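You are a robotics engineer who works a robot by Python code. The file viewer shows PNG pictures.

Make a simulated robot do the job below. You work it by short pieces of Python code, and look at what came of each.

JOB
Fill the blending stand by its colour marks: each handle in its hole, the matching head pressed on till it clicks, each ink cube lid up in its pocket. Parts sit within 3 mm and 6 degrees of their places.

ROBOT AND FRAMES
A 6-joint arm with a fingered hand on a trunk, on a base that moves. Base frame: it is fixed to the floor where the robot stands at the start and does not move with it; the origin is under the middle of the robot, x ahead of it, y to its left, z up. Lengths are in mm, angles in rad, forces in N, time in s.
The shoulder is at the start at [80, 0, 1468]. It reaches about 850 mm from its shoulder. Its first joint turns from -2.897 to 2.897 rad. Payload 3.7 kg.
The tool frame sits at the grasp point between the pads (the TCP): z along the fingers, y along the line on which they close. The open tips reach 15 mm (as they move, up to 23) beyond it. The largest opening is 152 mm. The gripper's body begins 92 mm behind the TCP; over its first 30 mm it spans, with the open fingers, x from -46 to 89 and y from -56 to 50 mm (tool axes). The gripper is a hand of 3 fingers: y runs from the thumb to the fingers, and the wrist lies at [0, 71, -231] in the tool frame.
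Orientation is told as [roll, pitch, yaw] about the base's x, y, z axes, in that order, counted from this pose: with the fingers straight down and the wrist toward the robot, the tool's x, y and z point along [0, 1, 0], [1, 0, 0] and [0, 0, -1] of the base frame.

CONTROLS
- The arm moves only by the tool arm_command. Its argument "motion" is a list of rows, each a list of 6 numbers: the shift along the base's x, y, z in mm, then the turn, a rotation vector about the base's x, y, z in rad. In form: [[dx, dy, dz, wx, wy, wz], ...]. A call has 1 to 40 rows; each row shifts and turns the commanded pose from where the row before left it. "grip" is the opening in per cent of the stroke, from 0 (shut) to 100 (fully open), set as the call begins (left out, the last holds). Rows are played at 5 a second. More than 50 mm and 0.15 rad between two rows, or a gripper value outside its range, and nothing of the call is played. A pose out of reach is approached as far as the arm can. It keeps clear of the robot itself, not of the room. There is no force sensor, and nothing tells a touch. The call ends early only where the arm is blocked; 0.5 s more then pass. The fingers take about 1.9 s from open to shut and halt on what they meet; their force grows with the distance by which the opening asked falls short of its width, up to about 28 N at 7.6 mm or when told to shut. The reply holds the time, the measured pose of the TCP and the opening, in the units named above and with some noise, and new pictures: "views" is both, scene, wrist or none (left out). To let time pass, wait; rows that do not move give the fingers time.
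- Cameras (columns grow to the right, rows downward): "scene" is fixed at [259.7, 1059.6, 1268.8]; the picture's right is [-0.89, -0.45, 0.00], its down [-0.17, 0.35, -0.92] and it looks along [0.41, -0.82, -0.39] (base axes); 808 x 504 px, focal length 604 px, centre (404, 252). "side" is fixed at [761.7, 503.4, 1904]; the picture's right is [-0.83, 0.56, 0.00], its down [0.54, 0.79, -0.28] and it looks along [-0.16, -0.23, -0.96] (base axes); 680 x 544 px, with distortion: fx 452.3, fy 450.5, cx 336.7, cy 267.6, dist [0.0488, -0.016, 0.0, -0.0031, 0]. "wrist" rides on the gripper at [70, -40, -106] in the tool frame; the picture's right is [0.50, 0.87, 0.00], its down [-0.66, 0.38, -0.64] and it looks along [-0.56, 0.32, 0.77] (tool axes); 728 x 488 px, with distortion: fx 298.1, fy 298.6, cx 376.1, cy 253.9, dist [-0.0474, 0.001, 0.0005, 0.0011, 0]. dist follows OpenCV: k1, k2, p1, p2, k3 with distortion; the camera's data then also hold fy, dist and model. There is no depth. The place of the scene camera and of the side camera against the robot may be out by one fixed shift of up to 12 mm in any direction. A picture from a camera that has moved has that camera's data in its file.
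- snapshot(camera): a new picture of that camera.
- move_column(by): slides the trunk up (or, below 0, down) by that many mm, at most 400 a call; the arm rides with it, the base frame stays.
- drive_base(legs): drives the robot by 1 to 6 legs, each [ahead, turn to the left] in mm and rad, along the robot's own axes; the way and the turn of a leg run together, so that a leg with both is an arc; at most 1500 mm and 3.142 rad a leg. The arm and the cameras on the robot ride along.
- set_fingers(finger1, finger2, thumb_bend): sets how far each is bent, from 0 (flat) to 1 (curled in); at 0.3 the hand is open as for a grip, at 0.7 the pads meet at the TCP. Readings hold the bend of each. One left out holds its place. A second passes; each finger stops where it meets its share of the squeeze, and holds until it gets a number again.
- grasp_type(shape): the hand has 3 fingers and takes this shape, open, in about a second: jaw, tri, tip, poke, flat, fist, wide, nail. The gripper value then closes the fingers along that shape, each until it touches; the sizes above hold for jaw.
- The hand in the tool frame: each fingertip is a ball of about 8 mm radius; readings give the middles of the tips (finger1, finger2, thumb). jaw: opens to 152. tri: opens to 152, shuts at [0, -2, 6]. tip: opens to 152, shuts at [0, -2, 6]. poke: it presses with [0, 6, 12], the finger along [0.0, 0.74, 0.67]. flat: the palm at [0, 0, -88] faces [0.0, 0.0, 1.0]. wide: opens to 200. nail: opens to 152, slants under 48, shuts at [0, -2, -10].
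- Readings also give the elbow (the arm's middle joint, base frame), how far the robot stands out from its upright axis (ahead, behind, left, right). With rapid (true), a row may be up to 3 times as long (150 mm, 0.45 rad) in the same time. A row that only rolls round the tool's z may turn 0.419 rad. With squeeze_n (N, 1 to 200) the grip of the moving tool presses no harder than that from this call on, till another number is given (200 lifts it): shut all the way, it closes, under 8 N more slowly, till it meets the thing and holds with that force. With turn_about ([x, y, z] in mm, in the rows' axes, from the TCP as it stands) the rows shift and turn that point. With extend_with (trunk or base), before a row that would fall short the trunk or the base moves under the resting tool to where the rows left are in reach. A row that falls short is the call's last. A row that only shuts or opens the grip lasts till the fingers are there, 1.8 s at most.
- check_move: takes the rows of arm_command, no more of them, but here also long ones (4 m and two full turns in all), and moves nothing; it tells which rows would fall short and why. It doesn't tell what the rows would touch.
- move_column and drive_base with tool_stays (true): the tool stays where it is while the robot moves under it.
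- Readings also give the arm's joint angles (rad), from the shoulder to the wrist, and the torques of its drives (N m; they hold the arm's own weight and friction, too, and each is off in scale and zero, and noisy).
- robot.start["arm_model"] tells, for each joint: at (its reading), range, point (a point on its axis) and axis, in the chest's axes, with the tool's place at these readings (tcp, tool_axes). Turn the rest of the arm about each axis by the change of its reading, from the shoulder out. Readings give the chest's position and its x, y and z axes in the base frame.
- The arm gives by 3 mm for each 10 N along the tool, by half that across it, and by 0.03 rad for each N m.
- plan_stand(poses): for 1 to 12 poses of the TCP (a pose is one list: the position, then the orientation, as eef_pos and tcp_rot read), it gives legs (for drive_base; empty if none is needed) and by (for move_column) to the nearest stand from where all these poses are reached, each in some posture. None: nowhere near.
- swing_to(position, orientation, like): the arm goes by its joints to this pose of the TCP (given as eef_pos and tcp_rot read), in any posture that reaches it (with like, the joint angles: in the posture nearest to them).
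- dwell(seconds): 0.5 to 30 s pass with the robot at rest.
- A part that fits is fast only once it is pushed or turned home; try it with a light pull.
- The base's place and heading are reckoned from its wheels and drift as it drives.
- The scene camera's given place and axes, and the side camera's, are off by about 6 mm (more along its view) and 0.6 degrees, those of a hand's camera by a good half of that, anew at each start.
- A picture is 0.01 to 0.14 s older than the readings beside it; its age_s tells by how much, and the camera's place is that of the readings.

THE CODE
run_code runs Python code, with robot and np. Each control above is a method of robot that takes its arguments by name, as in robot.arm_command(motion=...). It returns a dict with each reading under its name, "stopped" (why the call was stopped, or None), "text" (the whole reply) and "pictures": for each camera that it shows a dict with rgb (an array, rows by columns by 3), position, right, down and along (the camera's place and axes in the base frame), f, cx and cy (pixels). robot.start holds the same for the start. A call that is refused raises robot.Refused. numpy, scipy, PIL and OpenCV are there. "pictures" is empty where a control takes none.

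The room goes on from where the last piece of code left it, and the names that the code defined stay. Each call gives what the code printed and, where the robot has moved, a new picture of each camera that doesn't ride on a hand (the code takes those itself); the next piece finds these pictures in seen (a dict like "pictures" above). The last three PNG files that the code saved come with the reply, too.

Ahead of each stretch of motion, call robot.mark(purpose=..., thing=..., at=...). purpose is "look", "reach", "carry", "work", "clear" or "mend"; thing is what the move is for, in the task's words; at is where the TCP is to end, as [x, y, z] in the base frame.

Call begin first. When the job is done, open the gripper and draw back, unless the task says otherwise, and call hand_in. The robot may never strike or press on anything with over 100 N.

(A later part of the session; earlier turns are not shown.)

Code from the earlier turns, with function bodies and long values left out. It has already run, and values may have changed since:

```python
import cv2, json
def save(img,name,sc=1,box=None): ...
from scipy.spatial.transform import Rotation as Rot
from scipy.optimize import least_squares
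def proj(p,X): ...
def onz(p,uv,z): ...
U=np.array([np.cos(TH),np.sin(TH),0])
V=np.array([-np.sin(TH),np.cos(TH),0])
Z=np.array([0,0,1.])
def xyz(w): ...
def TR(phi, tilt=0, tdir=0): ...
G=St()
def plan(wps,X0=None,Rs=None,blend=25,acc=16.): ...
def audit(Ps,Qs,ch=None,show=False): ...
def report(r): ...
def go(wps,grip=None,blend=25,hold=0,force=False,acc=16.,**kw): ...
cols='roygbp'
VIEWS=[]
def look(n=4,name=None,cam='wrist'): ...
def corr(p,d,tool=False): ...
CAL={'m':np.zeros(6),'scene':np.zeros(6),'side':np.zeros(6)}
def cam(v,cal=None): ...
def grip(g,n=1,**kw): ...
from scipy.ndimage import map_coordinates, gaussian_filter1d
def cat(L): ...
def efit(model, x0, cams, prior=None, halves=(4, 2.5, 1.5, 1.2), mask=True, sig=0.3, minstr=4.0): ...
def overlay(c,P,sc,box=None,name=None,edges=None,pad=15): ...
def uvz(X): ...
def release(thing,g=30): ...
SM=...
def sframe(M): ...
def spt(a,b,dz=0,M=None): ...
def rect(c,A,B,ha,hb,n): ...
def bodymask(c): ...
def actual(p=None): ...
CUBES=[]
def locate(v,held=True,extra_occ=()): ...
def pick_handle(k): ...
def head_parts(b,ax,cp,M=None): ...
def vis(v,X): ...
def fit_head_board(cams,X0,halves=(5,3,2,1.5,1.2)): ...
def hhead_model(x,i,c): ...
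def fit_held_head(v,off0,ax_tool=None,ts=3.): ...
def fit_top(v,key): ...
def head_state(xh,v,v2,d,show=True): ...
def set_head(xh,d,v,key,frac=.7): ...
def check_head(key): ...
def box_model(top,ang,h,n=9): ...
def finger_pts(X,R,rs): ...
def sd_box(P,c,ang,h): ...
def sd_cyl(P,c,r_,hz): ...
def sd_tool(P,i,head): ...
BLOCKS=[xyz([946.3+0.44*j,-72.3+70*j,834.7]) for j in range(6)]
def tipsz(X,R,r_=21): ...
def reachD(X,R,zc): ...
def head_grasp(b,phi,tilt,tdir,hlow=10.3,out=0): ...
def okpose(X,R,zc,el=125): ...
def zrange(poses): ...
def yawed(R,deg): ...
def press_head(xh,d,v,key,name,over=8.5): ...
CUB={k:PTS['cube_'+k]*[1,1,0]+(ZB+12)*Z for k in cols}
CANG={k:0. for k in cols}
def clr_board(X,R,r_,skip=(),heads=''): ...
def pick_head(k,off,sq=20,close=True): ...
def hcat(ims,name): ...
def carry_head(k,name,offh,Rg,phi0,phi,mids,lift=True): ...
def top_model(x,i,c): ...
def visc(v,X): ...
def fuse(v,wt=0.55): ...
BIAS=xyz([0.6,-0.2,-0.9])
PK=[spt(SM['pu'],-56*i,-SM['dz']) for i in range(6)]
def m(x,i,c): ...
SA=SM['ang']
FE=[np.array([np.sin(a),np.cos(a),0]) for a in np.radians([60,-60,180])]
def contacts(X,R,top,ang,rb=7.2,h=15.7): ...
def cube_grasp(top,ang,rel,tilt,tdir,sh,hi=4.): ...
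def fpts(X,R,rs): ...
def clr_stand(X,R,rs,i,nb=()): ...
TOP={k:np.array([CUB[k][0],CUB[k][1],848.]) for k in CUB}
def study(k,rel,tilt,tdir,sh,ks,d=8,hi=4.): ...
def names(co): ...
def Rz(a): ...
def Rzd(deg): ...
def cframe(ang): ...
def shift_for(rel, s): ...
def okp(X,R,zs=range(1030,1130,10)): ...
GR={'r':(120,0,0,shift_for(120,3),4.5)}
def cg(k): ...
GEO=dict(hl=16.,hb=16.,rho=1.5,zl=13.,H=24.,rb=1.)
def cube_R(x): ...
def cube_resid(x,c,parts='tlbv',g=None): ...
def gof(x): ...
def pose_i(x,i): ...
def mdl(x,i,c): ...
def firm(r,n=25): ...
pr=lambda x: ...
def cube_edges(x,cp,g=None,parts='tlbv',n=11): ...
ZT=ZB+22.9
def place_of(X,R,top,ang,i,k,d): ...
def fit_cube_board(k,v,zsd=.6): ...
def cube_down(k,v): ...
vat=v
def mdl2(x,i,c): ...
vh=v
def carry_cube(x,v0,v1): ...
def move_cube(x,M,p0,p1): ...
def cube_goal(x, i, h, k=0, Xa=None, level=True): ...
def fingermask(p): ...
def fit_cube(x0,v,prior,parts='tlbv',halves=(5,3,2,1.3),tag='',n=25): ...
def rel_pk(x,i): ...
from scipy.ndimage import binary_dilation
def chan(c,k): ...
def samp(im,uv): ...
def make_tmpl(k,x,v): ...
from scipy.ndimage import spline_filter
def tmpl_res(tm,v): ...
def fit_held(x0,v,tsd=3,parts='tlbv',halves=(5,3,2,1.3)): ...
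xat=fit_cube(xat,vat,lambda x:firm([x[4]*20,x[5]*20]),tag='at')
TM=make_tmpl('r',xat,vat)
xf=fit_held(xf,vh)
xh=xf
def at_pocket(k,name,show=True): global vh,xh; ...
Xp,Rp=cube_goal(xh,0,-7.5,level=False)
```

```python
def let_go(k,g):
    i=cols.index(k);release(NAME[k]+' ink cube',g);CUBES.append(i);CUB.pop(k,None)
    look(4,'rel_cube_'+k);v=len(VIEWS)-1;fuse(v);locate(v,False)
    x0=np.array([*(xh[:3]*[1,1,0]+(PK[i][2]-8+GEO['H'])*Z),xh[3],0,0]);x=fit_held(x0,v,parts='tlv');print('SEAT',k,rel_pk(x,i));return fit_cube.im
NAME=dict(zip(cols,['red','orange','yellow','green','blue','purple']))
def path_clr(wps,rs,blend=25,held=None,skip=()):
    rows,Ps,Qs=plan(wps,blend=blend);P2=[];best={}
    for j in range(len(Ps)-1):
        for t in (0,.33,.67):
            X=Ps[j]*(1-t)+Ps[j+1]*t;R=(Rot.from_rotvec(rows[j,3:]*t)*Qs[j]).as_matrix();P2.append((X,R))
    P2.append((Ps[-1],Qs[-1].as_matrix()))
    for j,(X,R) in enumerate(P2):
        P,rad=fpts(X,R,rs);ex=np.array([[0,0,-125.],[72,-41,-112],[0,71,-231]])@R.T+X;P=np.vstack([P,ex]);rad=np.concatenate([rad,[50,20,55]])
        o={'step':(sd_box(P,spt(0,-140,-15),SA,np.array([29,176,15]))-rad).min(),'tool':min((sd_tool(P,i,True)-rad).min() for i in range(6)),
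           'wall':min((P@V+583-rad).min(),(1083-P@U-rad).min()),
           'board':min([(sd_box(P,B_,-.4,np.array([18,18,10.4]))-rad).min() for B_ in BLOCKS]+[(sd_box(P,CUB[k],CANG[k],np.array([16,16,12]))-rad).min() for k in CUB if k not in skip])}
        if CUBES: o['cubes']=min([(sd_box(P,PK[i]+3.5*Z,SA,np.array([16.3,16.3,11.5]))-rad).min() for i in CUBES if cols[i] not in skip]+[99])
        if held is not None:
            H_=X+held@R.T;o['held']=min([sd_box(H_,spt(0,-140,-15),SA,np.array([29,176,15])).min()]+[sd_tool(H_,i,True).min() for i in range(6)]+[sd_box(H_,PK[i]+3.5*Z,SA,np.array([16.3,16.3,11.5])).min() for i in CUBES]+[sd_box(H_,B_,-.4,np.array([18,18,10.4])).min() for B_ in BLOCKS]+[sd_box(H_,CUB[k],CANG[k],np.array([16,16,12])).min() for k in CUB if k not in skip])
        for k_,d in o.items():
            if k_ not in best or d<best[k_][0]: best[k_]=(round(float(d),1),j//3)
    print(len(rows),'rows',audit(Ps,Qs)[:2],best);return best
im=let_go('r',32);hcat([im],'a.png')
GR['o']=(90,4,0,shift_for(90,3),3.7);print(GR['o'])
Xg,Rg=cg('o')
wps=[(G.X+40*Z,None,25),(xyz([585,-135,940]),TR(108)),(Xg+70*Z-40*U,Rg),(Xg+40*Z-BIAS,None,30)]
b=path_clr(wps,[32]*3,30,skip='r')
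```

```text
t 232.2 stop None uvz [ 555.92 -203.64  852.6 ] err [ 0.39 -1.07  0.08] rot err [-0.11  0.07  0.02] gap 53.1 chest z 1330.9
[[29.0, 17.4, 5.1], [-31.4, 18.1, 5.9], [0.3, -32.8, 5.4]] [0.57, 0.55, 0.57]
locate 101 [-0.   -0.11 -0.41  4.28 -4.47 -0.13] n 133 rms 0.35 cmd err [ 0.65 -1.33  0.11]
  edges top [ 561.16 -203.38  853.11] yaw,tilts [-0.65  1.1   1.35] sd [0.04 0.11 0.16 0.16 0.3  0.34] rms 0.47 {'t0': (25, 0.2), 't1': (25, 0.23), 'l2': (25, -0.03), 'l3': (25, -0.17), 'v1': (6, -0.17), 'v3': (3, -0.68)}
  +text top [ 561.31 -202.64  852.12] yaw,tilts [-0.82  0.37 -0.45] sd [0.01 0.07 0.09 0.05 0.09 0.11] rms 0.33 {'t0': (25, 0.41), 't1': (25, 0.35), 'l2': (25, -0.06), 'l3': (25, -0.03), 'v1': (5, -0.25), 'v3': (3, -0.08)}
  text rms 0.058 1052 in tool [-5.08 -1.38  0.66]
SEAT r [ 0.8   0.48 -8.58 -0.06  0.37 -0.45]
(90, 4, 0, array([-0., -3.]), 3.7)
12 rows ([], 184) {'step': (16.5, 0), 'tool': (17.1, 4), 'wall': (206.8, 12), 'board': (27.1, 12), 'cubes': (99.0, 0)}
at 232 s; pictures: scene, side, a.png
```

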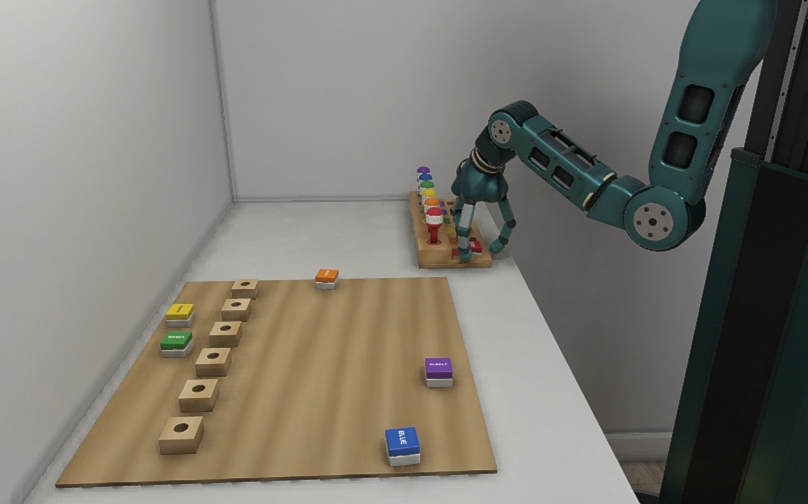

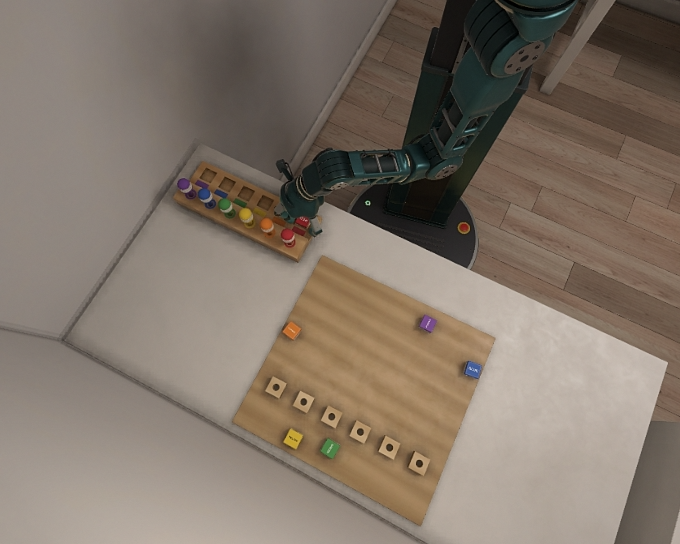

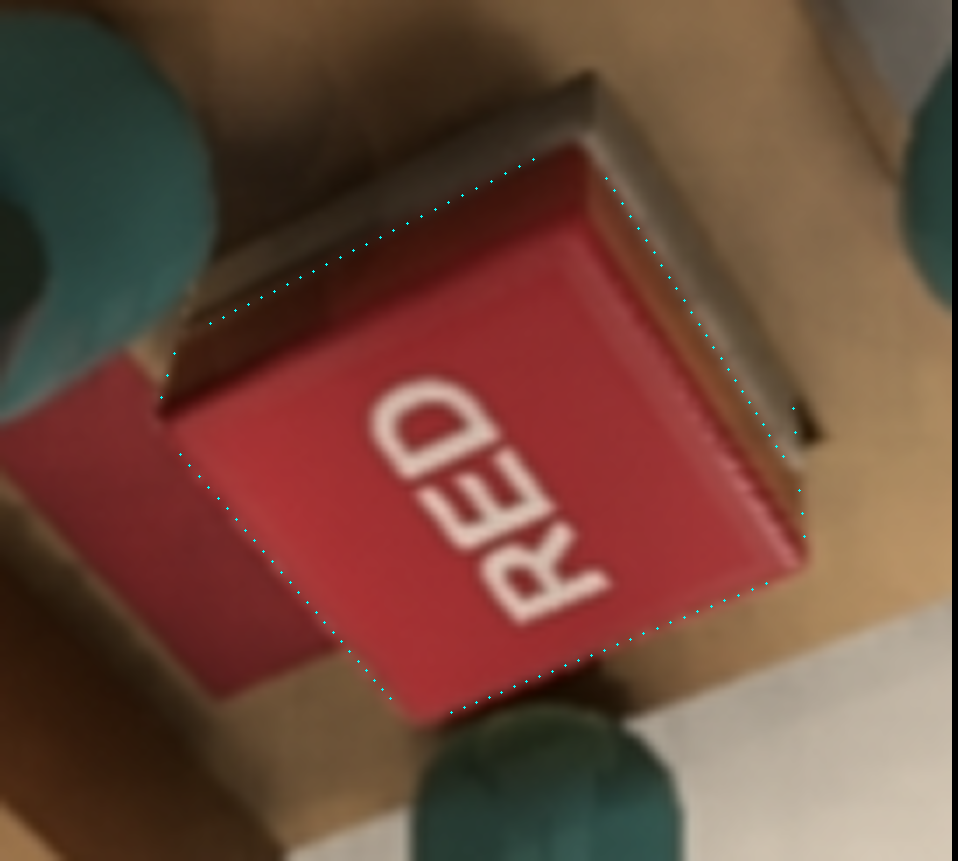

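```python
def pick_cube(k):
    global xat,vat,TM,xh,vh
    look(4,'hover_cube_'+k);v=len(VIEWS)-1;fuse(v)
    Xg,Rg,Xa=cube_down(k,v);return Xg,Rg,Xa
robot.mark(purpose='reach',thing='orange ink cube',at=Xg.tolist())
r=go(wps,grip=34,blend=30,hold=1);print(r['fingertips'])
Xg,Rg,Xa=pick_cube('o');hcat([fit_cube.im],'a.png')
```

```text
t 235.0 stop None uvz [ 817.53 -103.84  888.8 ] err [ 1.32 -0.76 -0.08] rot err [-0.21 -0.08 -0.12] gap 52.5 chest z 1330.9
[[29.0, 17.4, 5.1], [-31.4, 18.2, 6.1], [0.0, -33.8, 5.8]]
o top [819.75 -99.92 847.75] yaw,tilts [-11.04  -0.    -0.03] sd [0.06 0.06 0.16 0.15 0.05 0.05] rms 0.25 {'t0': (25, -0.15), 't1': (25, 0.29), 'l2': (25, 0.07), 'b2': (25, -0.22), 'l3': (23, 0.2), 'b3': (25, -0.01), 'v1': (4, 0.01), 'v3': (6, -0.02)}
move [  1.8    1.11 -39.48] [-0.    0.   -0.66]
at 235 s; pictures: scene, side, a.png
```

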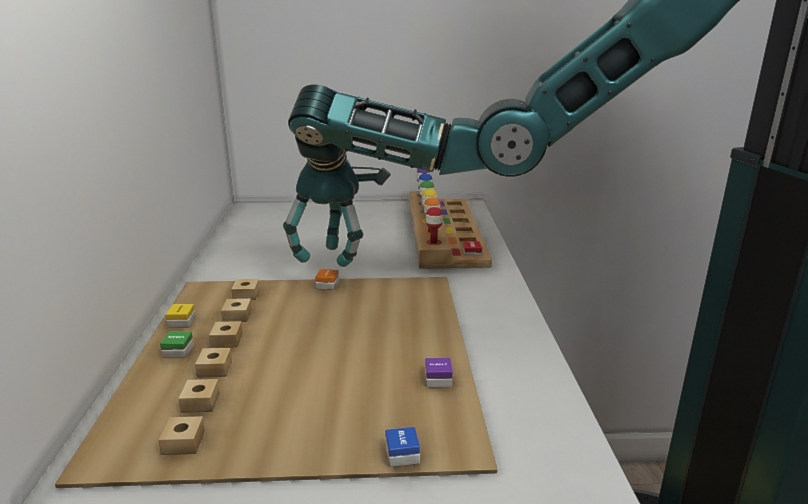

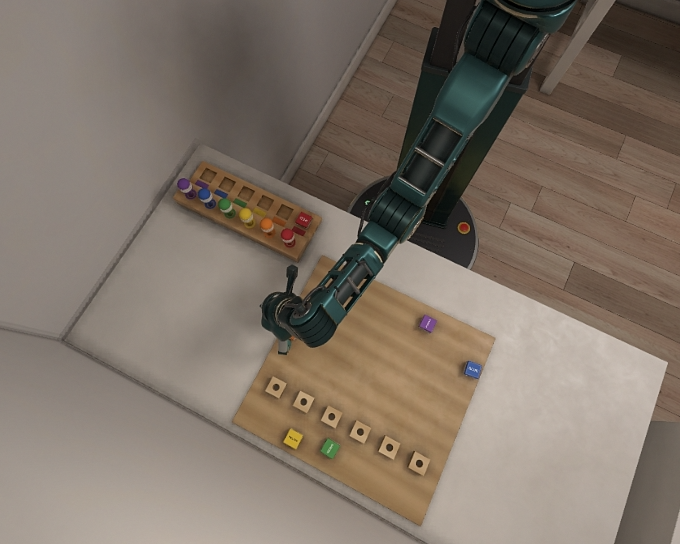

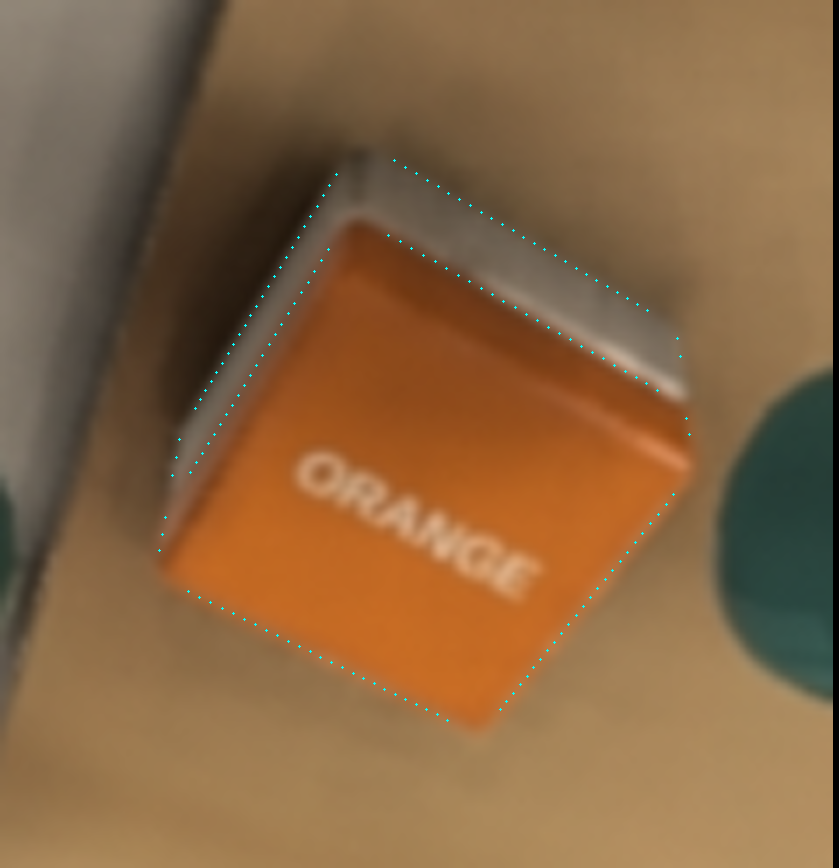

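```python
def at_cube(k):
    global xat,vat,TM
    look(4,'at_cube_'+k);vat=len(VIEWS)-1;fuse(vat)
    xat=fit_cube(np.array([*TOP[k],CANG[k],0,0]),vat,lambda x:firm([(x[2]-ZT-.4)/.6*2,x[4]*20,x[5]*20]),tag='at');TM=make_tmpl(k,xat,vat)
    Xa,Ra=actual();cs=contacts(Xa,Ra,xat[:3],xat[3]);print(cs);return cs
def close_cube(k):
    global xh,vh
    grip(0,squeeze_n=12);look(4,'grip_cube_'+k);vh=len(VIEWS)-1;fuse(vh);xh=fit_held(carry_cube(xat,vat,vh),vh,tsd=1.5,halves=(7,4,2,1.3));hcat([fit_cube.im],'a.png')
r=go([(G.X+Xg-Xa,Rg,25)],hold=1)
cs=at_cube('o')
if cs[:,3].max()<-2.6 and cs[:,3].min()>-8.5 and np.abs(cs[:,1:3]).min(1).max()<13: close_cube('o')
else: hcat([fit_cube.im],'a.png')
```

```text
t 236.4 stop None uvz [ 818.13 -103.38  849.5 ] err [ 0.13 -1.41  0.09] rot err [-0.11 -0.05 -0.03] gap 52.5 chest z 1330.9
at top [ 819.7  -100.64  849.03] yaw,tilts [-11.17  -0.    -0.01] sd [0.05 0.06 0.1  0.12 0.05 0.05] rms 0.19 {'t0': (24, -0.05), 't1': (25, 0.22), 'l2': (25, 0.05), 'b2': (24, -0.09), 'l3': (24, 0.7), 'b3': (25, 0.06), 'v1': (5, 0.6), 'v3': (6, -0.02)}
[[ 26.25 -22.86  10.65  -8.  ]
 [ 26.7   22.88  11.04  -4.77]
 [ 20.5   -0.07 -22.89  -6.29]]
t 237.9 stop None uvz [ 818.36 -103.38  849.7 ] err [ 0.35 -1.42  0.29] rot err [-0.11 -0.05 -0.03] gap 29.7 chest z 1330.9
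[[23.3, 13.9, 6.5], [-23.2, 14.4, 5.5], [-0.4, -16.7, 5.8]] [0.6, 0.6, 0.65]
  edges top [821.33 -99.51 848.35] yaw,tilts [-14.21  -4.52   1.28] sd [0.08 0.1  0.15 0.26 0.32 0.22] rms 0.36 {'t0': (18, 0.11), 't1': (6, -0.34), 'l2': (20, -0.01), 'b2': (21, 0.09), 'l3': (5, -0.23), 'b3': (8, -0.07), 'v1': (1, 3.15), 'v3': (3, 1.03)}
  +text top [821.39 -98.68 848.75] yaw,tilts [-17.86  -7.75   2.78] sd [0.08 0.09 0.14 0.2  0.23 0.2 ] rms 0.27 {'t0': (17, -0.08), 't1': (5, -0.56), 'l2': (19, -0.05), 'b2': (18, 0.01), 'l3': (1, 0.1), 'b3': (7, 1.14), 'v3': (1, 0.11)}
  text rms 0.593 680 in tool [-1.78  4.59  0.08]
at 238 s; pictures: scene, side, a.png
```

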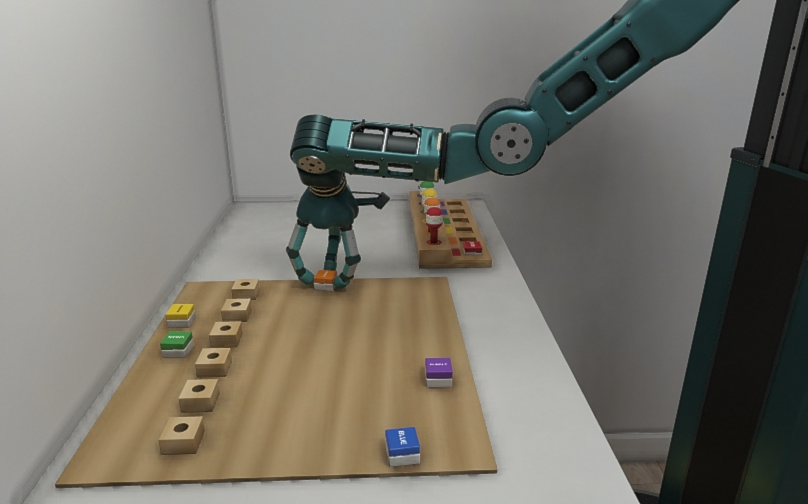

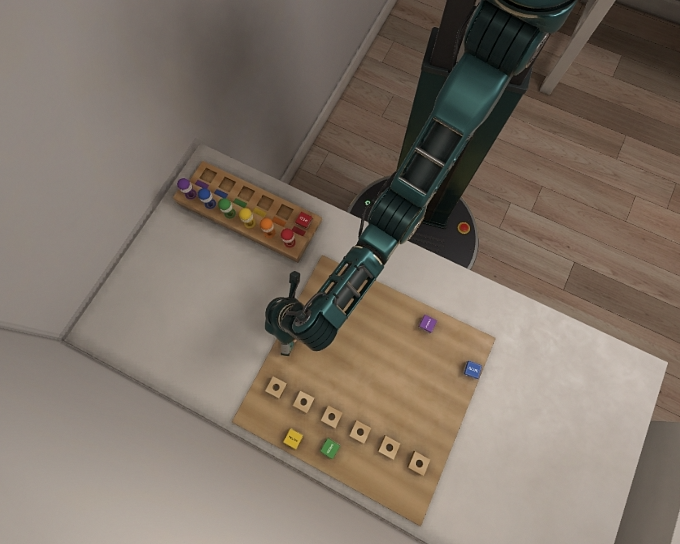

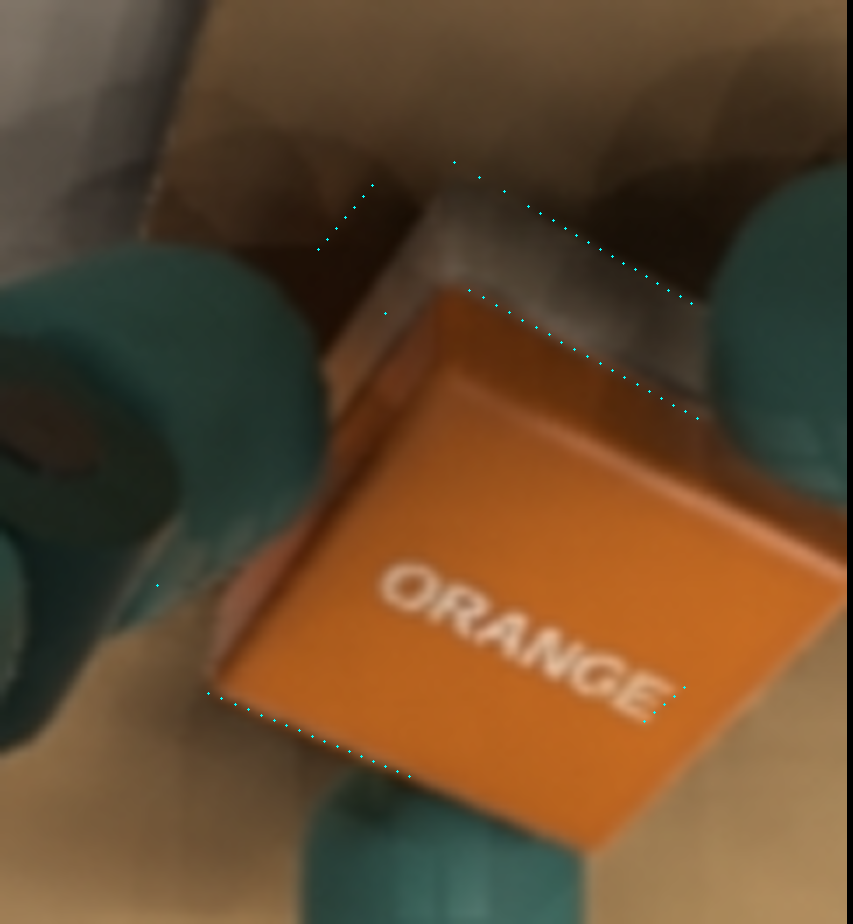

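```python
def coarse(x0,v,rng=7):
    c=cam(v);im=chan(c,TM['k']);best=(-9,None);Pl=TM['P'][::2];T=TM['T'][::2]-TM['T'][::2].mean()
    for dy in (-9,-6,-3,0,3,6,9):
        x=x0.copy();x[3]+=dy;P=x[:3]+Pl@cube_R(x).T
        for a in np.arange(-rng,rng+.1,.5):
            for b in np.arange(-rng,rng+.1,.5):
                uv=proj(c,P+a*U+b*V);I=map_coordinates(im,[uv[:,1],uv[:,0]],order=1,mode='nearest');I=I-I.mean();s=(I@T)/np.sqrt((I@I)*(T@T)+1e-9)
                if s>best[0]: best=(s,x+np.concatenate([a*U+b*V,[0,0,0]]))
    print('  coarse',round(best[0],2),uvz(best[1][:3]-x0[:3]),best[1][3]-x0[3]);return best[1]
def fit_held(x0,v,tsd=3,parts='tlbv',halves=(3,2,1.3),rng=0):
    tr=tmpl_res(TM,v);xs=coarse(x0,v,rng) if rng else x0
    pri=lambda x,s=1:firm([(x[4]-x0[4])/tsd*s,(x[5]-x0[5])/tsd*s])
    xs=least_squares(lambda x:np.concatenate([tr(x),pri(x,6),[(x[2]-x0[2])/.5]]),xs,loss='soft_l1').x
    x=fit_cube(xs,v,lambda x:np.concatenate([tr(x),pri(x)]),parts,halves,tag='  held');Xa,Ra=actual(VIEWS[v])
    print('  text rms',round(tr(x).std()*.12,3),len(TM['T']),'in tool',(x[:3]-Xa)@Ra);return x
def close_cube(k):
    global xh,vh
    grip(0,squeeze_n=12);look(4,'grip_cube_'+k);vh=len(VIEWS)-1;fuse(vh);xh=fit_held(carry_cube(xat,vat,vh),vh,tsd=1.5,rng=7);hcat([fit_cube.im],'a.png')
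    Xa,Ra=actual();print(contacts(Xa,Ra,xh[:3],xh[3]))
xh=fit_held(carry_cube(xat,vat,vh),vh,tsd=1.5,rng=7);hcat([fit_cube.im],'a.png');Xa,Ra=actual();print(contacts(Xa,Ra,xh[:3],xh[3]))
def held_pts(x):
    Xa,Ra=actual(VIEWS[vh]);return (x[:3]+np.array([[a,b,z] for a in(-16,0,16) for b in(-16,0,16) for z in(0,-23)])@cube_R(x).T-Xa)@Ra
def tipr(): return [float(np.hypot(t[0],t[1])) for t in G.last['fingertips']]
Xp,Rp=cube_goal(xh,1,12,level=False)
for d in (5,6,7): 
    Xs,Rs=cube_goal(xh,1,-d,level=False);print(d,clr_stand(Xs+BIAS,Rs,tipr(),1,[0]),clr_stand(Xs+BIAS,Rs,[30]*3,1,[0]))
wps=[(G.X+35*Z,None,25),(xyz([700,-105,935]),None),(xyz([560,-150,935]),Rp),(Xp+25*Z+15*V,Rp),(Xp,None,22)]
b=path_clr(wps,tipr(),30,held=held_pts(xh),skip='o')
wps2=[(G.X+45*Z,None,25),(xyz([665,-205,962]),None),(xyz([570,-255,955]),Rp),(Xp+25*Z,Rp),(Xp,None,22)]
b=path_clr(wps2,tipr(),30,held=held_pts(xh),skip='o')
```

```text
coarse 0.95 [2. 5. 0.] 0.0
  held top [821.62 -95.78 849.08] yaw,tilts [-12.16  -0.26   0.23] sd [0.05 0.06 0.09 0.1  0.11 0.14] rms 0.24 {'t0': (12, -0.02), 't1': (25, -0.33), 'l2': (15, -0.2), 'b2': (15, -0.06), 'l3': (11, -0.13), 'b3': (14, 0.05), 'v1': (2, 0.21), 'v3': (3, 0.29)}
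  text rms 0.135 680 in tool [-1.49  7.47 -0.28]
[[ 25.15 -22.87   4.6   -7.93]
 [ 27.85  22.88   6.91  -4.69]
 [ 15.35  -0.57 -22.86  -6.3 ]]
5 {'step': 3.9, 'plate': 1.9, 'tool': 11.3, 'nb0': 22.1} {'step': 2.5, 'plate': 1.7, 'tool': 10.8, 'nb0': 21.8}
6 {'step': 3.3, 'plate': 0.9, 'tool': 11.4, 'nb0': 22.0} {'step': 2.0, 'plate': 0.7, 'tool': 10.9, 'nb0': 21.7}
7 {'step': 2.8, 'plate': -0.1, 'tool': 11.5, 'nb0': 21.8} {'step': 1.5, 'plate': -0.3, 'tool': 11.0, 'nb0': 21.6}
13 rows ([], 185) {'step': (14.7, 13), 'tool': (11.8, 13), 'wall': (207.2, 1), 'board': (63.6, 0), 'cubes': (28.4, 12), 'held': (17.6, 11)}
13 rows ([], 195) {'step': (14.7, 13), 'tool': (11.8, 13), 'wall': (207.2, 2), 'board': (63.6, 0), 'cubes': (28.6, 13), 'held': (12.0, 7)}
at 238 s; pictures: a.png
```

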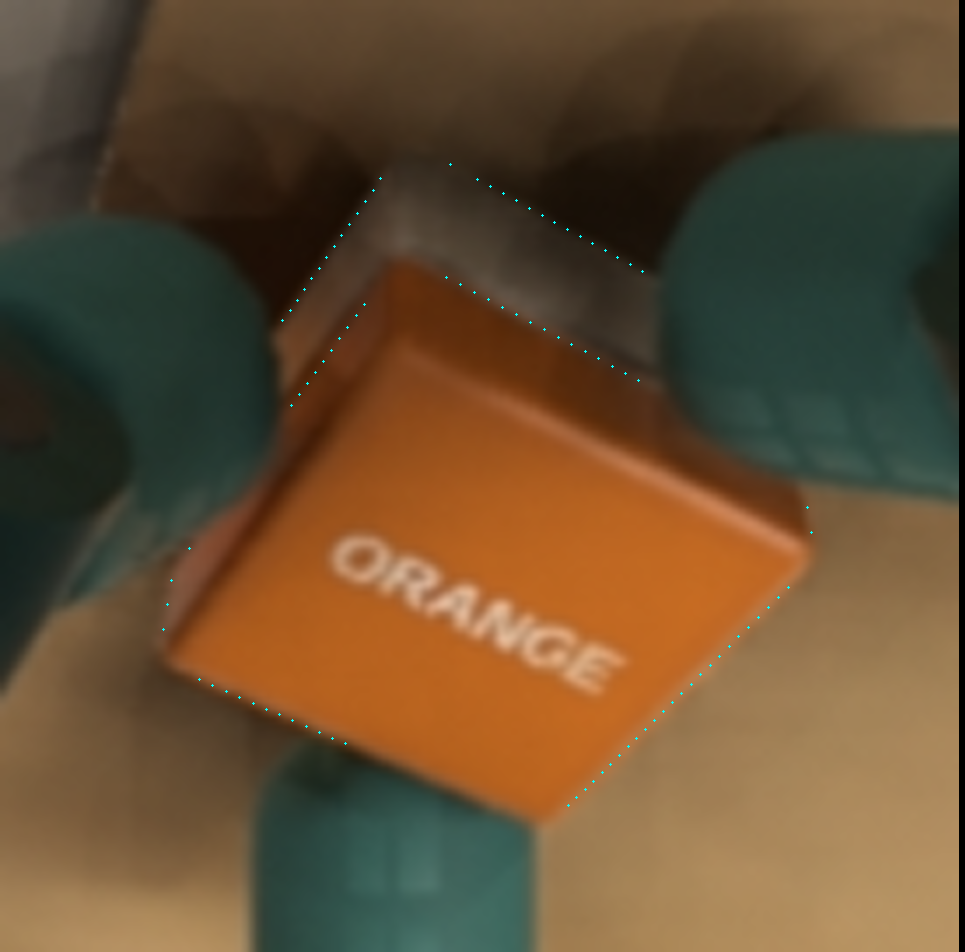

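```python
def at_pocket(k,name,rng=0):
    global xh,vh
    i=cols.index(k);look(5,name);v=len(VIEWS)-1;fuse(v)
    def occ(x): return [np.array([x[:3]+cube_R(x)@[a*21,b*21,z] for a in(-1,1) for b in(-1,1) for z in(3,-25)])]
    x0=carry_cube(xh,vh,v);locate(v,False,occ(x0));x0=carry_cube(xh,vh,v)
    x=fit_held(x0,v,parts=at_pocket.parts,rng=rng);O,A,B=sframe(SM)
    print('slip',uvz(x[:3]-x0[:3]),x[3:]-x0[3:],'| rel pocket',rel_pk(x,i))
    xh,vh=x,v;c=cam(v);uv=proj(c,(x[:3]-14*Z)[None])[0].astype(int)
    P=np.vstack([cube_edges(x,c['position'])[0],cat(rect(PK[i],A,B,SM['ps'],SM['ps'],9))[0]])
    at_pocket.im=overlay(c,P,7,box=(uv[0]-75,uv[1]-75,uv[0]+75,uv[1]+75));hcat([at_pocket.im],'a.png');return x
at_pocket.parts='tlbv'
robot.mark(purpose='carry',thing='orange ink cube',at=(Xp-18*Z).tolist())
r=go(wps,blend=30,hold=1);print(r['fingertips'])
x=at_pocket('o','hov_pk_o',rng=4);save(VIEWS[-1]['rgb'],'b.png',2)
```

```text
t 240.9 stop None uvz [ 558.33 -265.28  873.8 ] err [0.48 0.17 0.77] rot err [ 0.21 -0.03 -0.2 ] gap 0.0 chest z 1330.9
[[7.1, 3.9, 5.6], [-7.8, 4.1, 6.0], [0.5, -4.5, 6.0]]
locate 105 [-0.34  0.37  0.65  0.21 -0.66 -0.34] n 227 rms 0.22 cmd err [ 0.23 -0.33 -0.13]
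  coarse 0.35 [-3.5  4.   0. ] 3.0
  held top [ 558.47 -252.03  871.26] yaw,tilts [-3.77 -0.44  4.24] sd [0.12 0.25 0.29 0.66 0.69 0.41] rms 0.39 {'t0': (2, -0.14), 'b2': (11, 0.02), 'b3': (5, -0.02)}
  text rms 0.885 680 in tool [-0.31 13.75  1.69]
slip [-1.06  6.27 -2.04] [-2.78 -0.43  4.08] | rel pocket [-3.27  6.71 10.61 -3.01 -0.44  4.24]
at 241 s; pictures: scene, side, a.png, b.png
```

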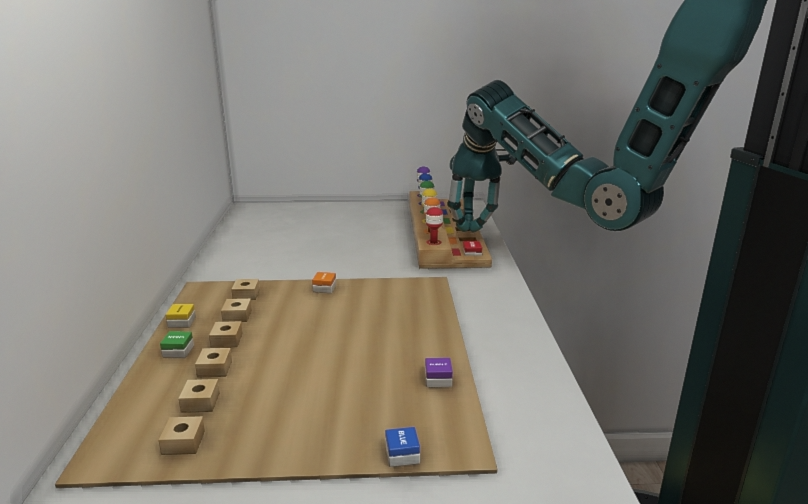

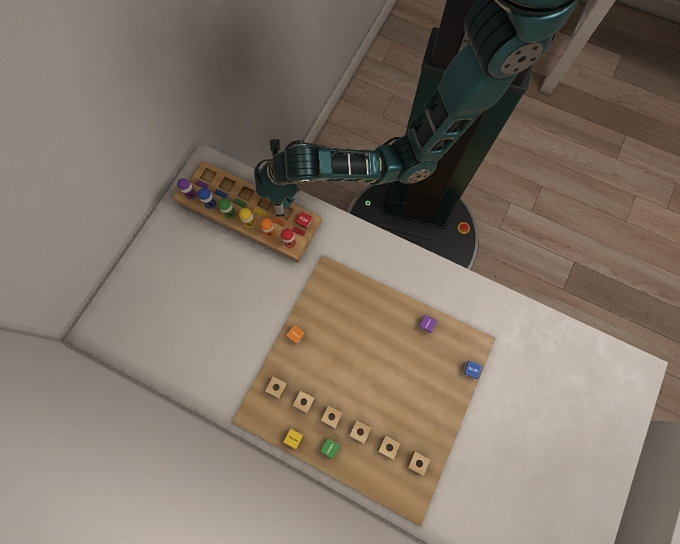

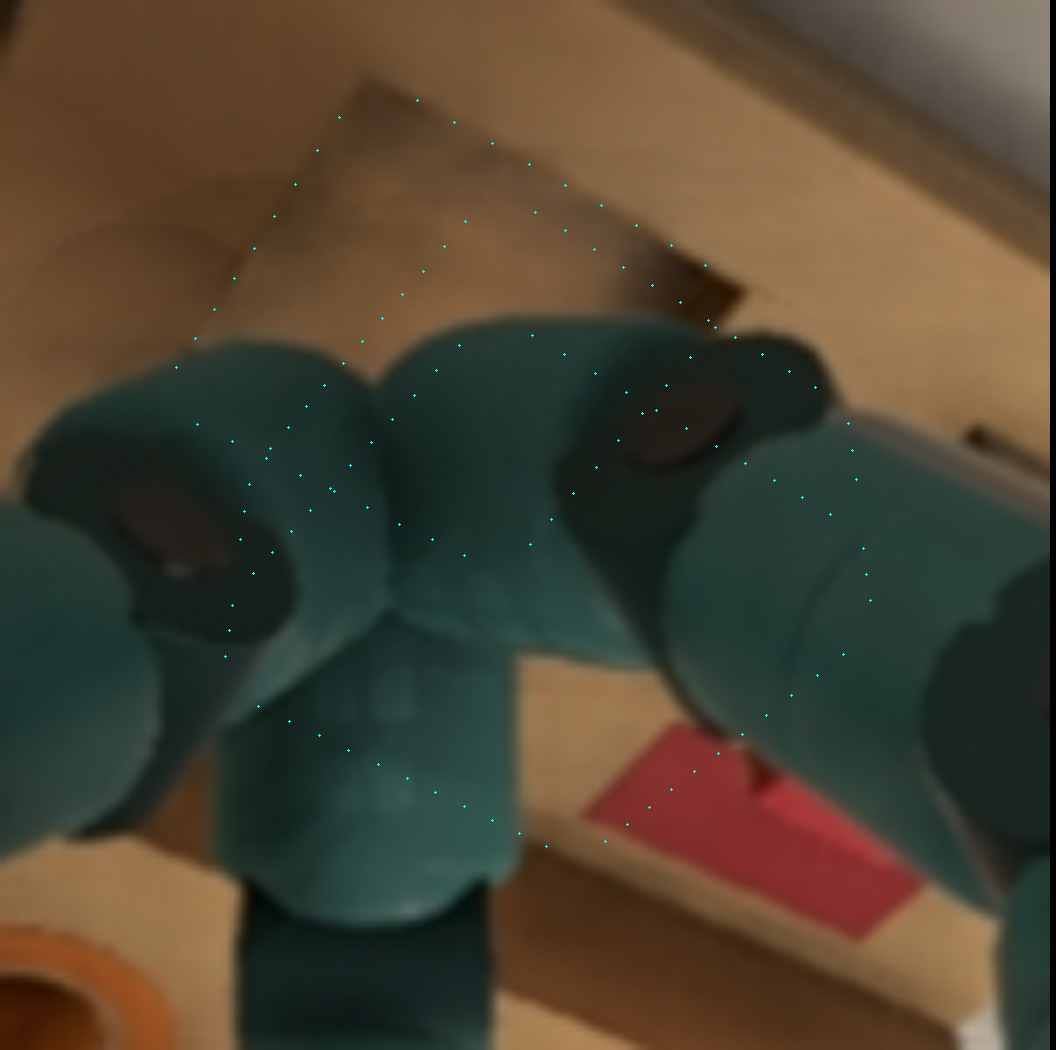

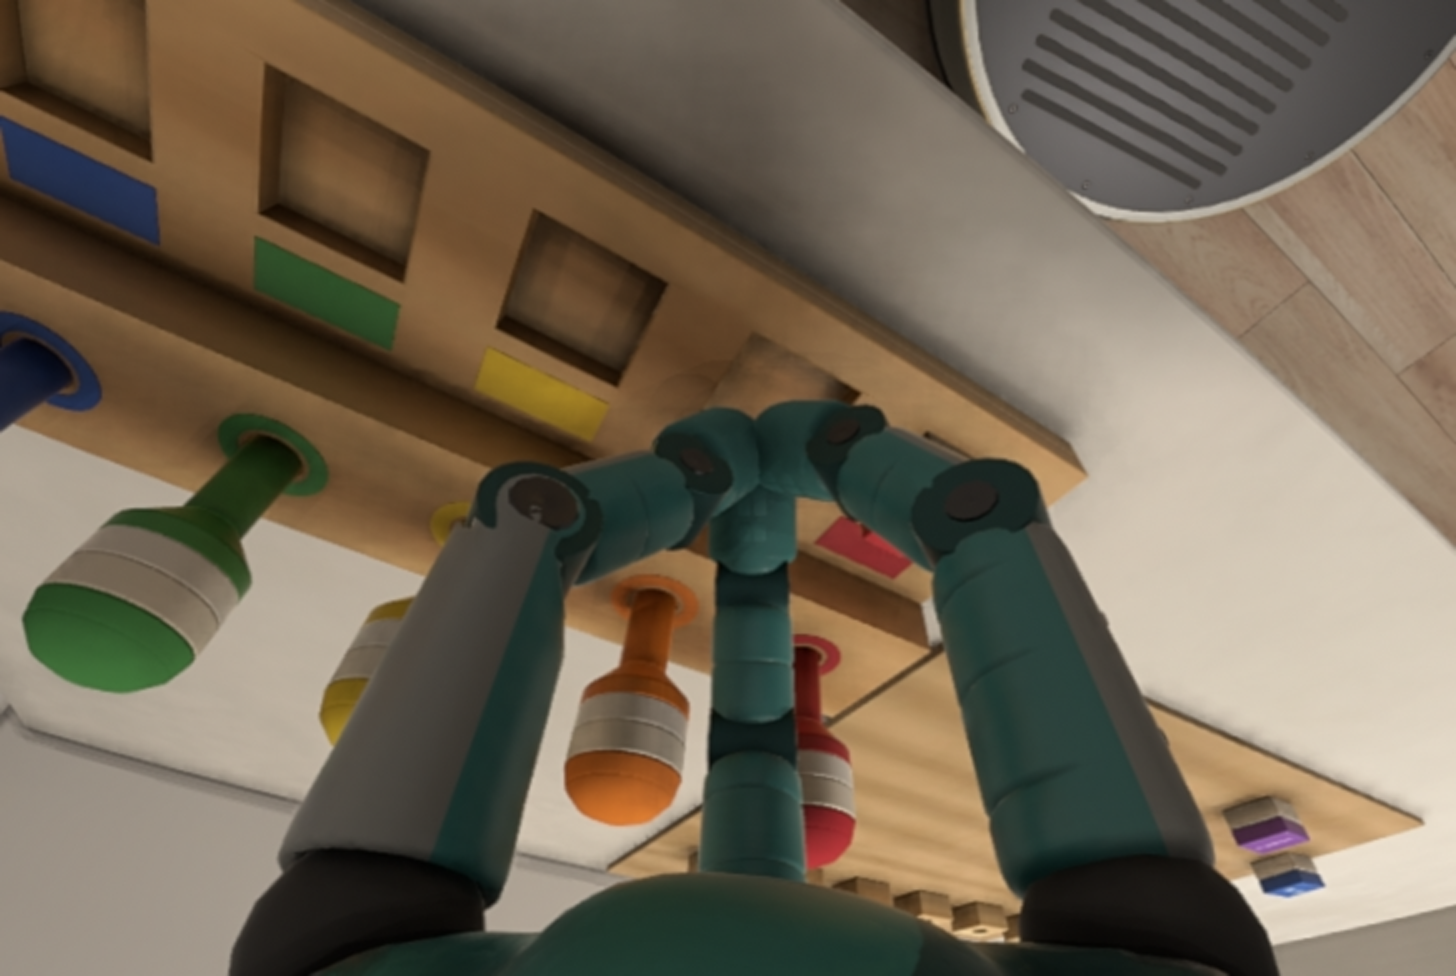

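```python
cs_=corr(look(8,cam='scene'),CAL['scene']);cd_=corr(look(8,cam='side'),CAL['side'])
def fixed_fit(x0,cams,parts='tlb'):
    nq=[(c_['position']-x0[:3])@cube_R(x0) for c_ in cams]
    def md(x,i,c):
        cube_edges.q=nq[i];o=cube_edges(np.array([x[0],x[1],x0[2],x[2],0,0]),c['position'],None,parts if i==0 else 't');cube_edges.q=None;return o
    y=efit(md,[x0[0],x0[1],x0[3]],cams,halves=(3,2,1.3),mask=False);return np.array([y[0],y[1],x0[2],y[2],0,0])
p0=onz(cd_,np.array([[295.5,334.]]),ZT) if True else None
p0=np.array(p0).reshape(-1)[:3];print(uvz(p0))
xo=fixed_fit(np.array([*p0,-11,0,0]),[cs_,cd_]);print(uvz(xo[:3]),xo[3],efit.rms)
hcat([overlay(c_,cube_edges(xo,c_['position'])[0],14,pad=12) for c_ in(cs_,cd_)],'a.png')
def vise_grasp(top,ang,rel,tilt=0,tdir=0,hi=5.5,yoff=18.7):
    R=TR(ang+rel,tilt,ang+tdir);e=cframe(ang)@[np.cos(np.radians(rel)),np.sin(np.radians(rel)),0]
    X=top+yoff*e-R@[0,0,6.];zs=[(X+R@(FE[j]*r_+[0,0,6]))[2] for j,r_ in enumerate((13,13,41))]
    return X+Z*(top[2]-hi-max(zs)),R
TOP['o']=xo[:3].copy();CANG['o']=xo[3];CUB['o']=xo[:3]-12*Z
def vstudy(k,rel,tilt,tdir,kk,hi=5.5,d=7,skew=0):
    i=cols.index(k);X,R=vise_grasp(TOP[k],CANG[k],rel,tilt,tdir,hi);Xh,_=vise_grasp(TOP[k],CANG[k],rel,tilt,tdir,hi,17)
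    P,rad=fpts(X,R,(16,16,48));cl=min([(sd_box(P,B_,-.4,np.array([18,18,10.4]))-rad).min() for B_ in BLOCKS]+[(sd_box(P,CUB[j],CANG[j],np.array([16,16,12]))-rad).min() for j in CUB if j!=k])
    Xp,Rp=place_of(Xh,R,TOP[k],CANG[k],i,kk,d)
    print(k,rel,tilt,'pick',zrange([(X,R)]),zrange([(X,R),(X+40*Z,R)]),'clr',round(cl,1),'| place',zrange([(Xp,Rp),(Xp+45*Z,Rp)]),clr_stand(Xp,Rp,(16,16,47),i,[j for j in(i-1,i+1) if 0<=j<6]))
vstudy('o',90,0,0,0);vstudy('b',180,0,0,-1);vstudy('p',180,0,0,-1)
for t in (0,2,4,6): vstudy('g',180,t,0,-1,4.5)
for t in (4,6,8): vstudy('y',180,t,0,-1,4)
```

```text
Traceback (most recent call last):
  File "code113", line 7, in <module>
    p0=onz(cd_,np.array([[295.5,334.]]),ZT) if True else None
       ~~~^^^^^^^^^^^^^^^^^^^^^^^^^^^^^^^^^
  File "code3", line 21, in onz
    o,v=ray(p,uv); return o+v*(z-o[2])/v[2]
        ~~~^^^^^^
  File "code3", line 11, in ray
    n=cv2.undistortPointsIter(np.array([[uv]],float),K,d,None,None,(3,50,1e-9))[0,0]
      ~~~~~~~~~~~~~~~~~~~~~~~^^^^^^^^^^^^^^^^^^^^^^^^^^^^^^^^^^^^^^^^^^^^^^^^^^
cv2.error: OpenCV(4.12.0) /io/opencv/modules/core/src/matrix_transform.cpp:181: error: (-215:Assertion failed) _src.dims() <= 2 && esz <= 32 in function 'transpose'
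at 241 s; pictures: none, as the robot has not moved
```

```python
p0=onz(cd_,(295.5,334.),ZT);print(uvz(p0))
xo=fixed_fit(np.array([*p0,-11,0,0]),[cs_,cd_]);print(uvz(xo[:3]),xo[3],efit.rms)
hcat([overlay(c_,cube_edges(xo,c_['position'])[0],14,pad=12) for c_ in(cs_,cd_)],'a.png')
def vise_grasp(top,ang,rel,tilt=0,tdir=0,hi=5.5,yoff=18.7):
    R=TR(ang+rel,tilt,ang+tdir);e=cframe(ang)@[np.cos(np.radians(rel)),np.sin(np.radians(rel)),0]
    X=top+yoff*e-R@[0,0,6.];zs=[(X+R@(FE[j]*r_+[0,0,6]))[2] for j,r_ in enumerate((13,13,41))]
    return X+Z*(top[2]-hi-max(zs)),R
TOP['o']=xo[:3].copy();CANG['o']=xo[3];CUB['o']=xo[:3]-12*Z
def vstudy(k,rel,tilt,tdir,kk,hi=5.5,d=7,skew=0):
    i=cols.index(k);X,R=vise_grasp(TOP[k],CANG[k],rel,tilt,tdir,hi);Xh,_=vise_grasp(TOP[k],CANG[k],rel,tilt,tdir,hi,17)
    P,rad=fpts(X,R,(16,16,48));cl=min([(sd_box(P,B_,-.4,np.array([18,18,10.4]))-rad).min() for B_ in BLOCKS]+[(sd_box(P,CUB[j],CANG[j],np.array([16,16,12]))-rad).min() for j in CUB if j!=k])
    Xp,Rp=place_of(Xh,R,TOP[k],CANG[k],i,kk,d)
    print(k,rel,tilt,'pick',zrange([(X,R)]),zrange([(X,R),(X+40*Z,R)]),'clr',round(cl,1),'| place',zrange([(Xp,Rp),(Xp+45*Z,Rp)]),clr_stand(Xp,Rp,(16,16,47),i,[j for j in(i-1,i+1) if 0<=j<6]))
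vstudy('o',90,0,0,0);vstudy('b',180,0,0,-1);vstudy('p',180,0,0,-1)
for t in (0,2,4,6): vstudy('g',180,t,0,-1,4.5)
for t in (4,6,8): vstudy('y',180,t,0,-1,4)
```

```text
[821.89 -87.36 847.3 ]
[822.81 -89.1  847.3 ] -10.814099367172387 0.36871688062893354
o 90 0 pick (1190, 1360) (1230, 1360) clr 60.8 | place (1250, 1470) {'step': 4.7, 'plate': 2.4, 'tool': 8.3, 'nb0': 2.5, 'nb2': -2.9}
b 180 0 pick (1250, 1470) (1250, 1470) clr 71.5 | place (1190, 1460) {'step': 4.7, 'plate': 2.4, 'tool': 8.3, 'nb3': 2.5, 'nb5': -2.9}
p 180 0 pick (1250, 1470) (1260, 1470) clr 102.1 | place (1140, 1390) {'step': 4.7, 'plate': 2.4, 'tool': 8.3, 'nb4': 2.5}
g 180 0 pick None None clr 0.7 | place (1230, 1470) {'step': 5.2, 'plate': 3.4, 'tool': 8.3, 'nb2': 2.6, 'nb4': -2.5}
g 180 2 pick (1030, 1120) (1070, 1120) clr -0.6 | place (1230, 1470) {'step': 4.2, 'plate': 1.7, 'tool': 7.6, 'nb2': 2.1, 'nb4': -2.0}
g 180 4 pick (1080, 1180) (1120, 1180) clr -2.0 | place (1230, 1470) {'step': 3.5, 'plate': -0.0, 'tool': 7.0, 'nb2': 1.8, 'nb4': -1.5}
g 180 6 pick (1090, 1210) (1130, 1210) clr -3.5 | place (1240, 1470) {'step': 3.0, 'plate': -1.7, 'tool': 6.4, 'nb2': 1.6, 'nb4': -1.0}
y 180 4 pick None None clr 15.7 | place (1250, 1470) {'step': 3.6, 'plate': 0.5, 'tool': 7.0, 'nb1': 1.8, 'nb3': -1.3}
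y 180 6 pick None None clr 14.4 | place (1250, 1470) {'step': 3.1, 'plate': -1.2, 'tool': 6.4, 'nb1': 1.6, 'nb3': -0.7}
y 180 8 pick None None clr 13.2 | place (1250, 1470) {'step': 2.9, 'plate': -2.9, 'tool': 6.2, 'nb1': 1.4, 'nb3': -0.2}
at 241 s; pictures: a.png
```

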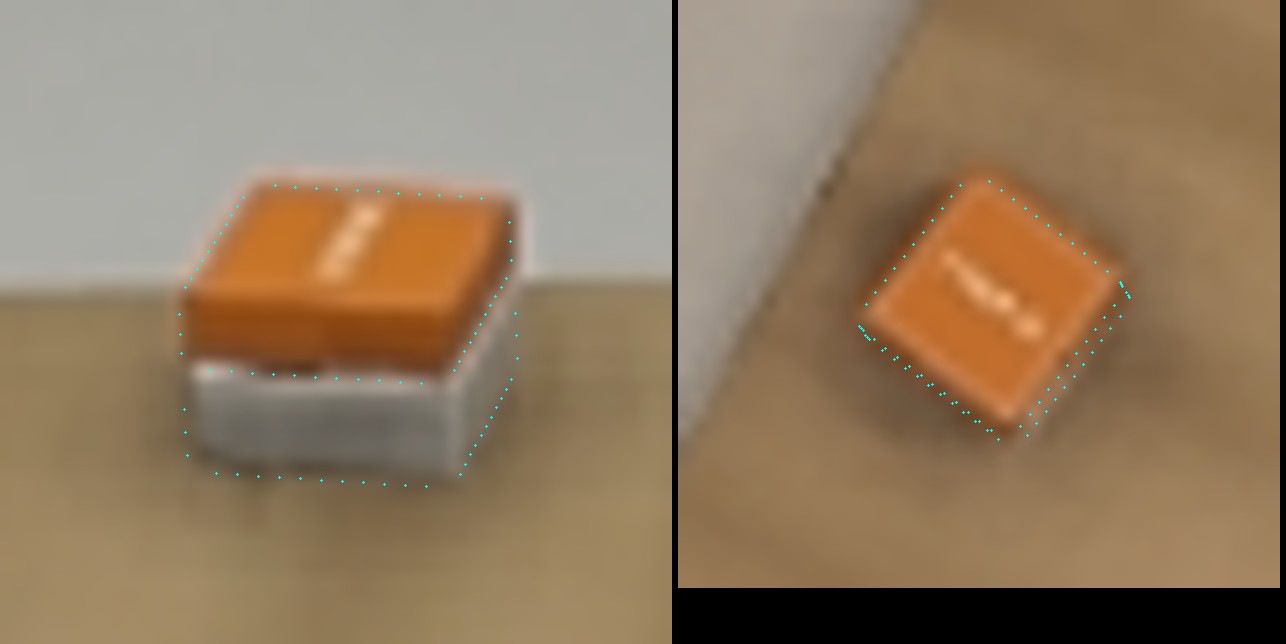

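```python
def bend(r_): return float(0.3+(84-r_)/190)
def fingers(r1=None,r2=None,rt=None):
    kw={n_:bend(r_) for n_,r_ in zip(('finger1','finger2','thumb_bend'),(r1,r2,rt)) if r_ is not None}
    r=robot.set_fingers(**kw);G.last=r;G.log.append(r);report(r);print(r['fingertips'],r['bend'],np.round(tipr(),1))
    if r['stopped']: print(r['text'])
    return r
VG={'o':(90,0,0,5.5)}
def cg(k): return vise_grasp(TOP[k],CANG[k],*VG[k])
Xg,Rg=cg('o')
robot.mark(purpose='mend',thing='orange ink cube',at=Xg.tolist())
fingers(16,16,48)
wps=[(G.X+30*Z,None,30),(xyz([560,-150,945]),None),(xyz([700,-85,940]),Rg),(Xg+62*Z-20*U,Rg),(Xg+40*Z-BIAS,None,30)]
b=path_clr(wps,tipr(),30)
assert min(v_[0] for v_ in b.values())>7
r=go(wps,blend=30,hold=1);print(r['fingertips'])
Xg,Rg,Xa=pick_cube('o');hcat([fit_cube.im],'a.png');save(VIEWS[-1]['rgb'],'b.png',2)
```

```text
t 242.2 stop None uvz [ 558.43 -264.88  874.  ] err [0.58 0.57 0.97] rot err [-0.07 -0.12 -0.26] gap 20.0 chest z 1330.9
[[15.0, 9.2, 6.2], [-15.5, 8.7, 5.8], [-0.1, -23.1, 5.2]] [0.65, 0.65, 0.61] [17.6 17.8 23.1]
13 rows ([(6, 5, np.float64(-1.99)), (7, 5, np.float64(-2.03)), (8, 5, np.float64(-2.05)), (9, 5, np.float64(-2.02))], 185) {'step': (19.7, 0), 'tool': (13.2, 0), 'wall': (189.0, 13), 'board': (27.7, 13), 'cubes': (31.0, 0)}
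Traceback (most recent call last):
  File "code115", line 15, in <module>
    r=go(wps,blend=30,hold=1);print(r['fingertips'])
  File "code7", line 64, in go
    if (bad or cl<100) and not force: raise RuntimeError(f'audit {bad} elbow {cl}')
                                      ^^^^^^^^^^^^^^^^^^^^^^^^^^^^^^^^^^^^^^^^^^^^^
RuntimeError: audit [(6, 5, np.float64(-1.99)), (7, 5, np.float64(-2.03)), (8, 5, np.float64(-2.05)), (9, 5, np.float64(-2.02))] elbow 185
at 242 s; pictures: scene, side
```

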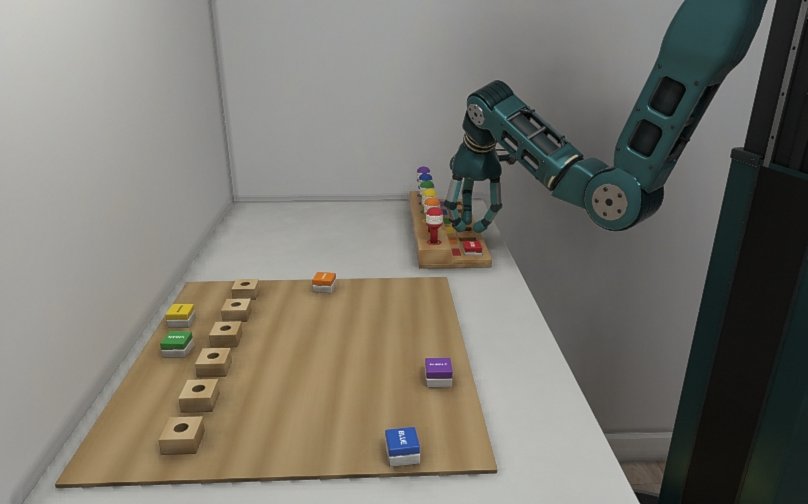

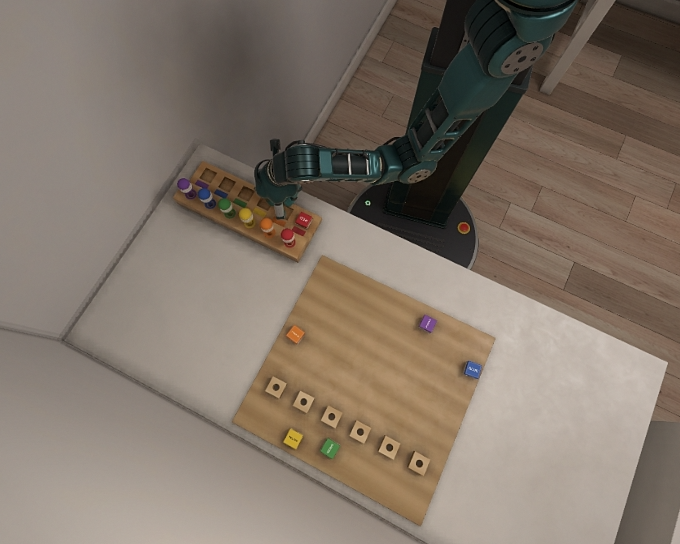

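```python
print(G.last['text'])
p=look(2,'thumb');print(p['rs'][-1]);save(p['rgb'],'b.png',2)
```

```text
time: 242.2
eef_pos: [616.9, 38.0, 874.0]
tcp_rot: [-0.071, 0.002, 2.077]
finger_gap: 20.0
shape: fingers
bend: [0.65, 0.65, 0.61]
fingertips: [[15.0, 9.2, 6.2], [-15.5, 8.7, 5.8], [-0.1, -23.1, 5.2]]
joint angles: [1.0, 0.187, 0.0, 1.911, -0.408, -1.515, -2.47]
joint torques: [0.47, 8.96, 0.03, 4.52, -0.36, 0.38, -0.04]
elbow: [337.0, 170.0, 999.7]
trunk travel left (down, up): [-692.0, 148.0]
robot x, y, heading: [181.8, 148.5, 0.681]
stands out: [327.0, 268.0, 304.0, 429.0]
chest position: [181.8, 147.6, 1330.9]
chest axes: [[0.7764, 0.6302, 0.0], [-0.6302, 0.7764, 0.0001], [0.0001, -0.0001, 1.0]]
{'stopped': None, 'text': 'taken', 'taken': ''}
at 242 s; pictures: b.png
```

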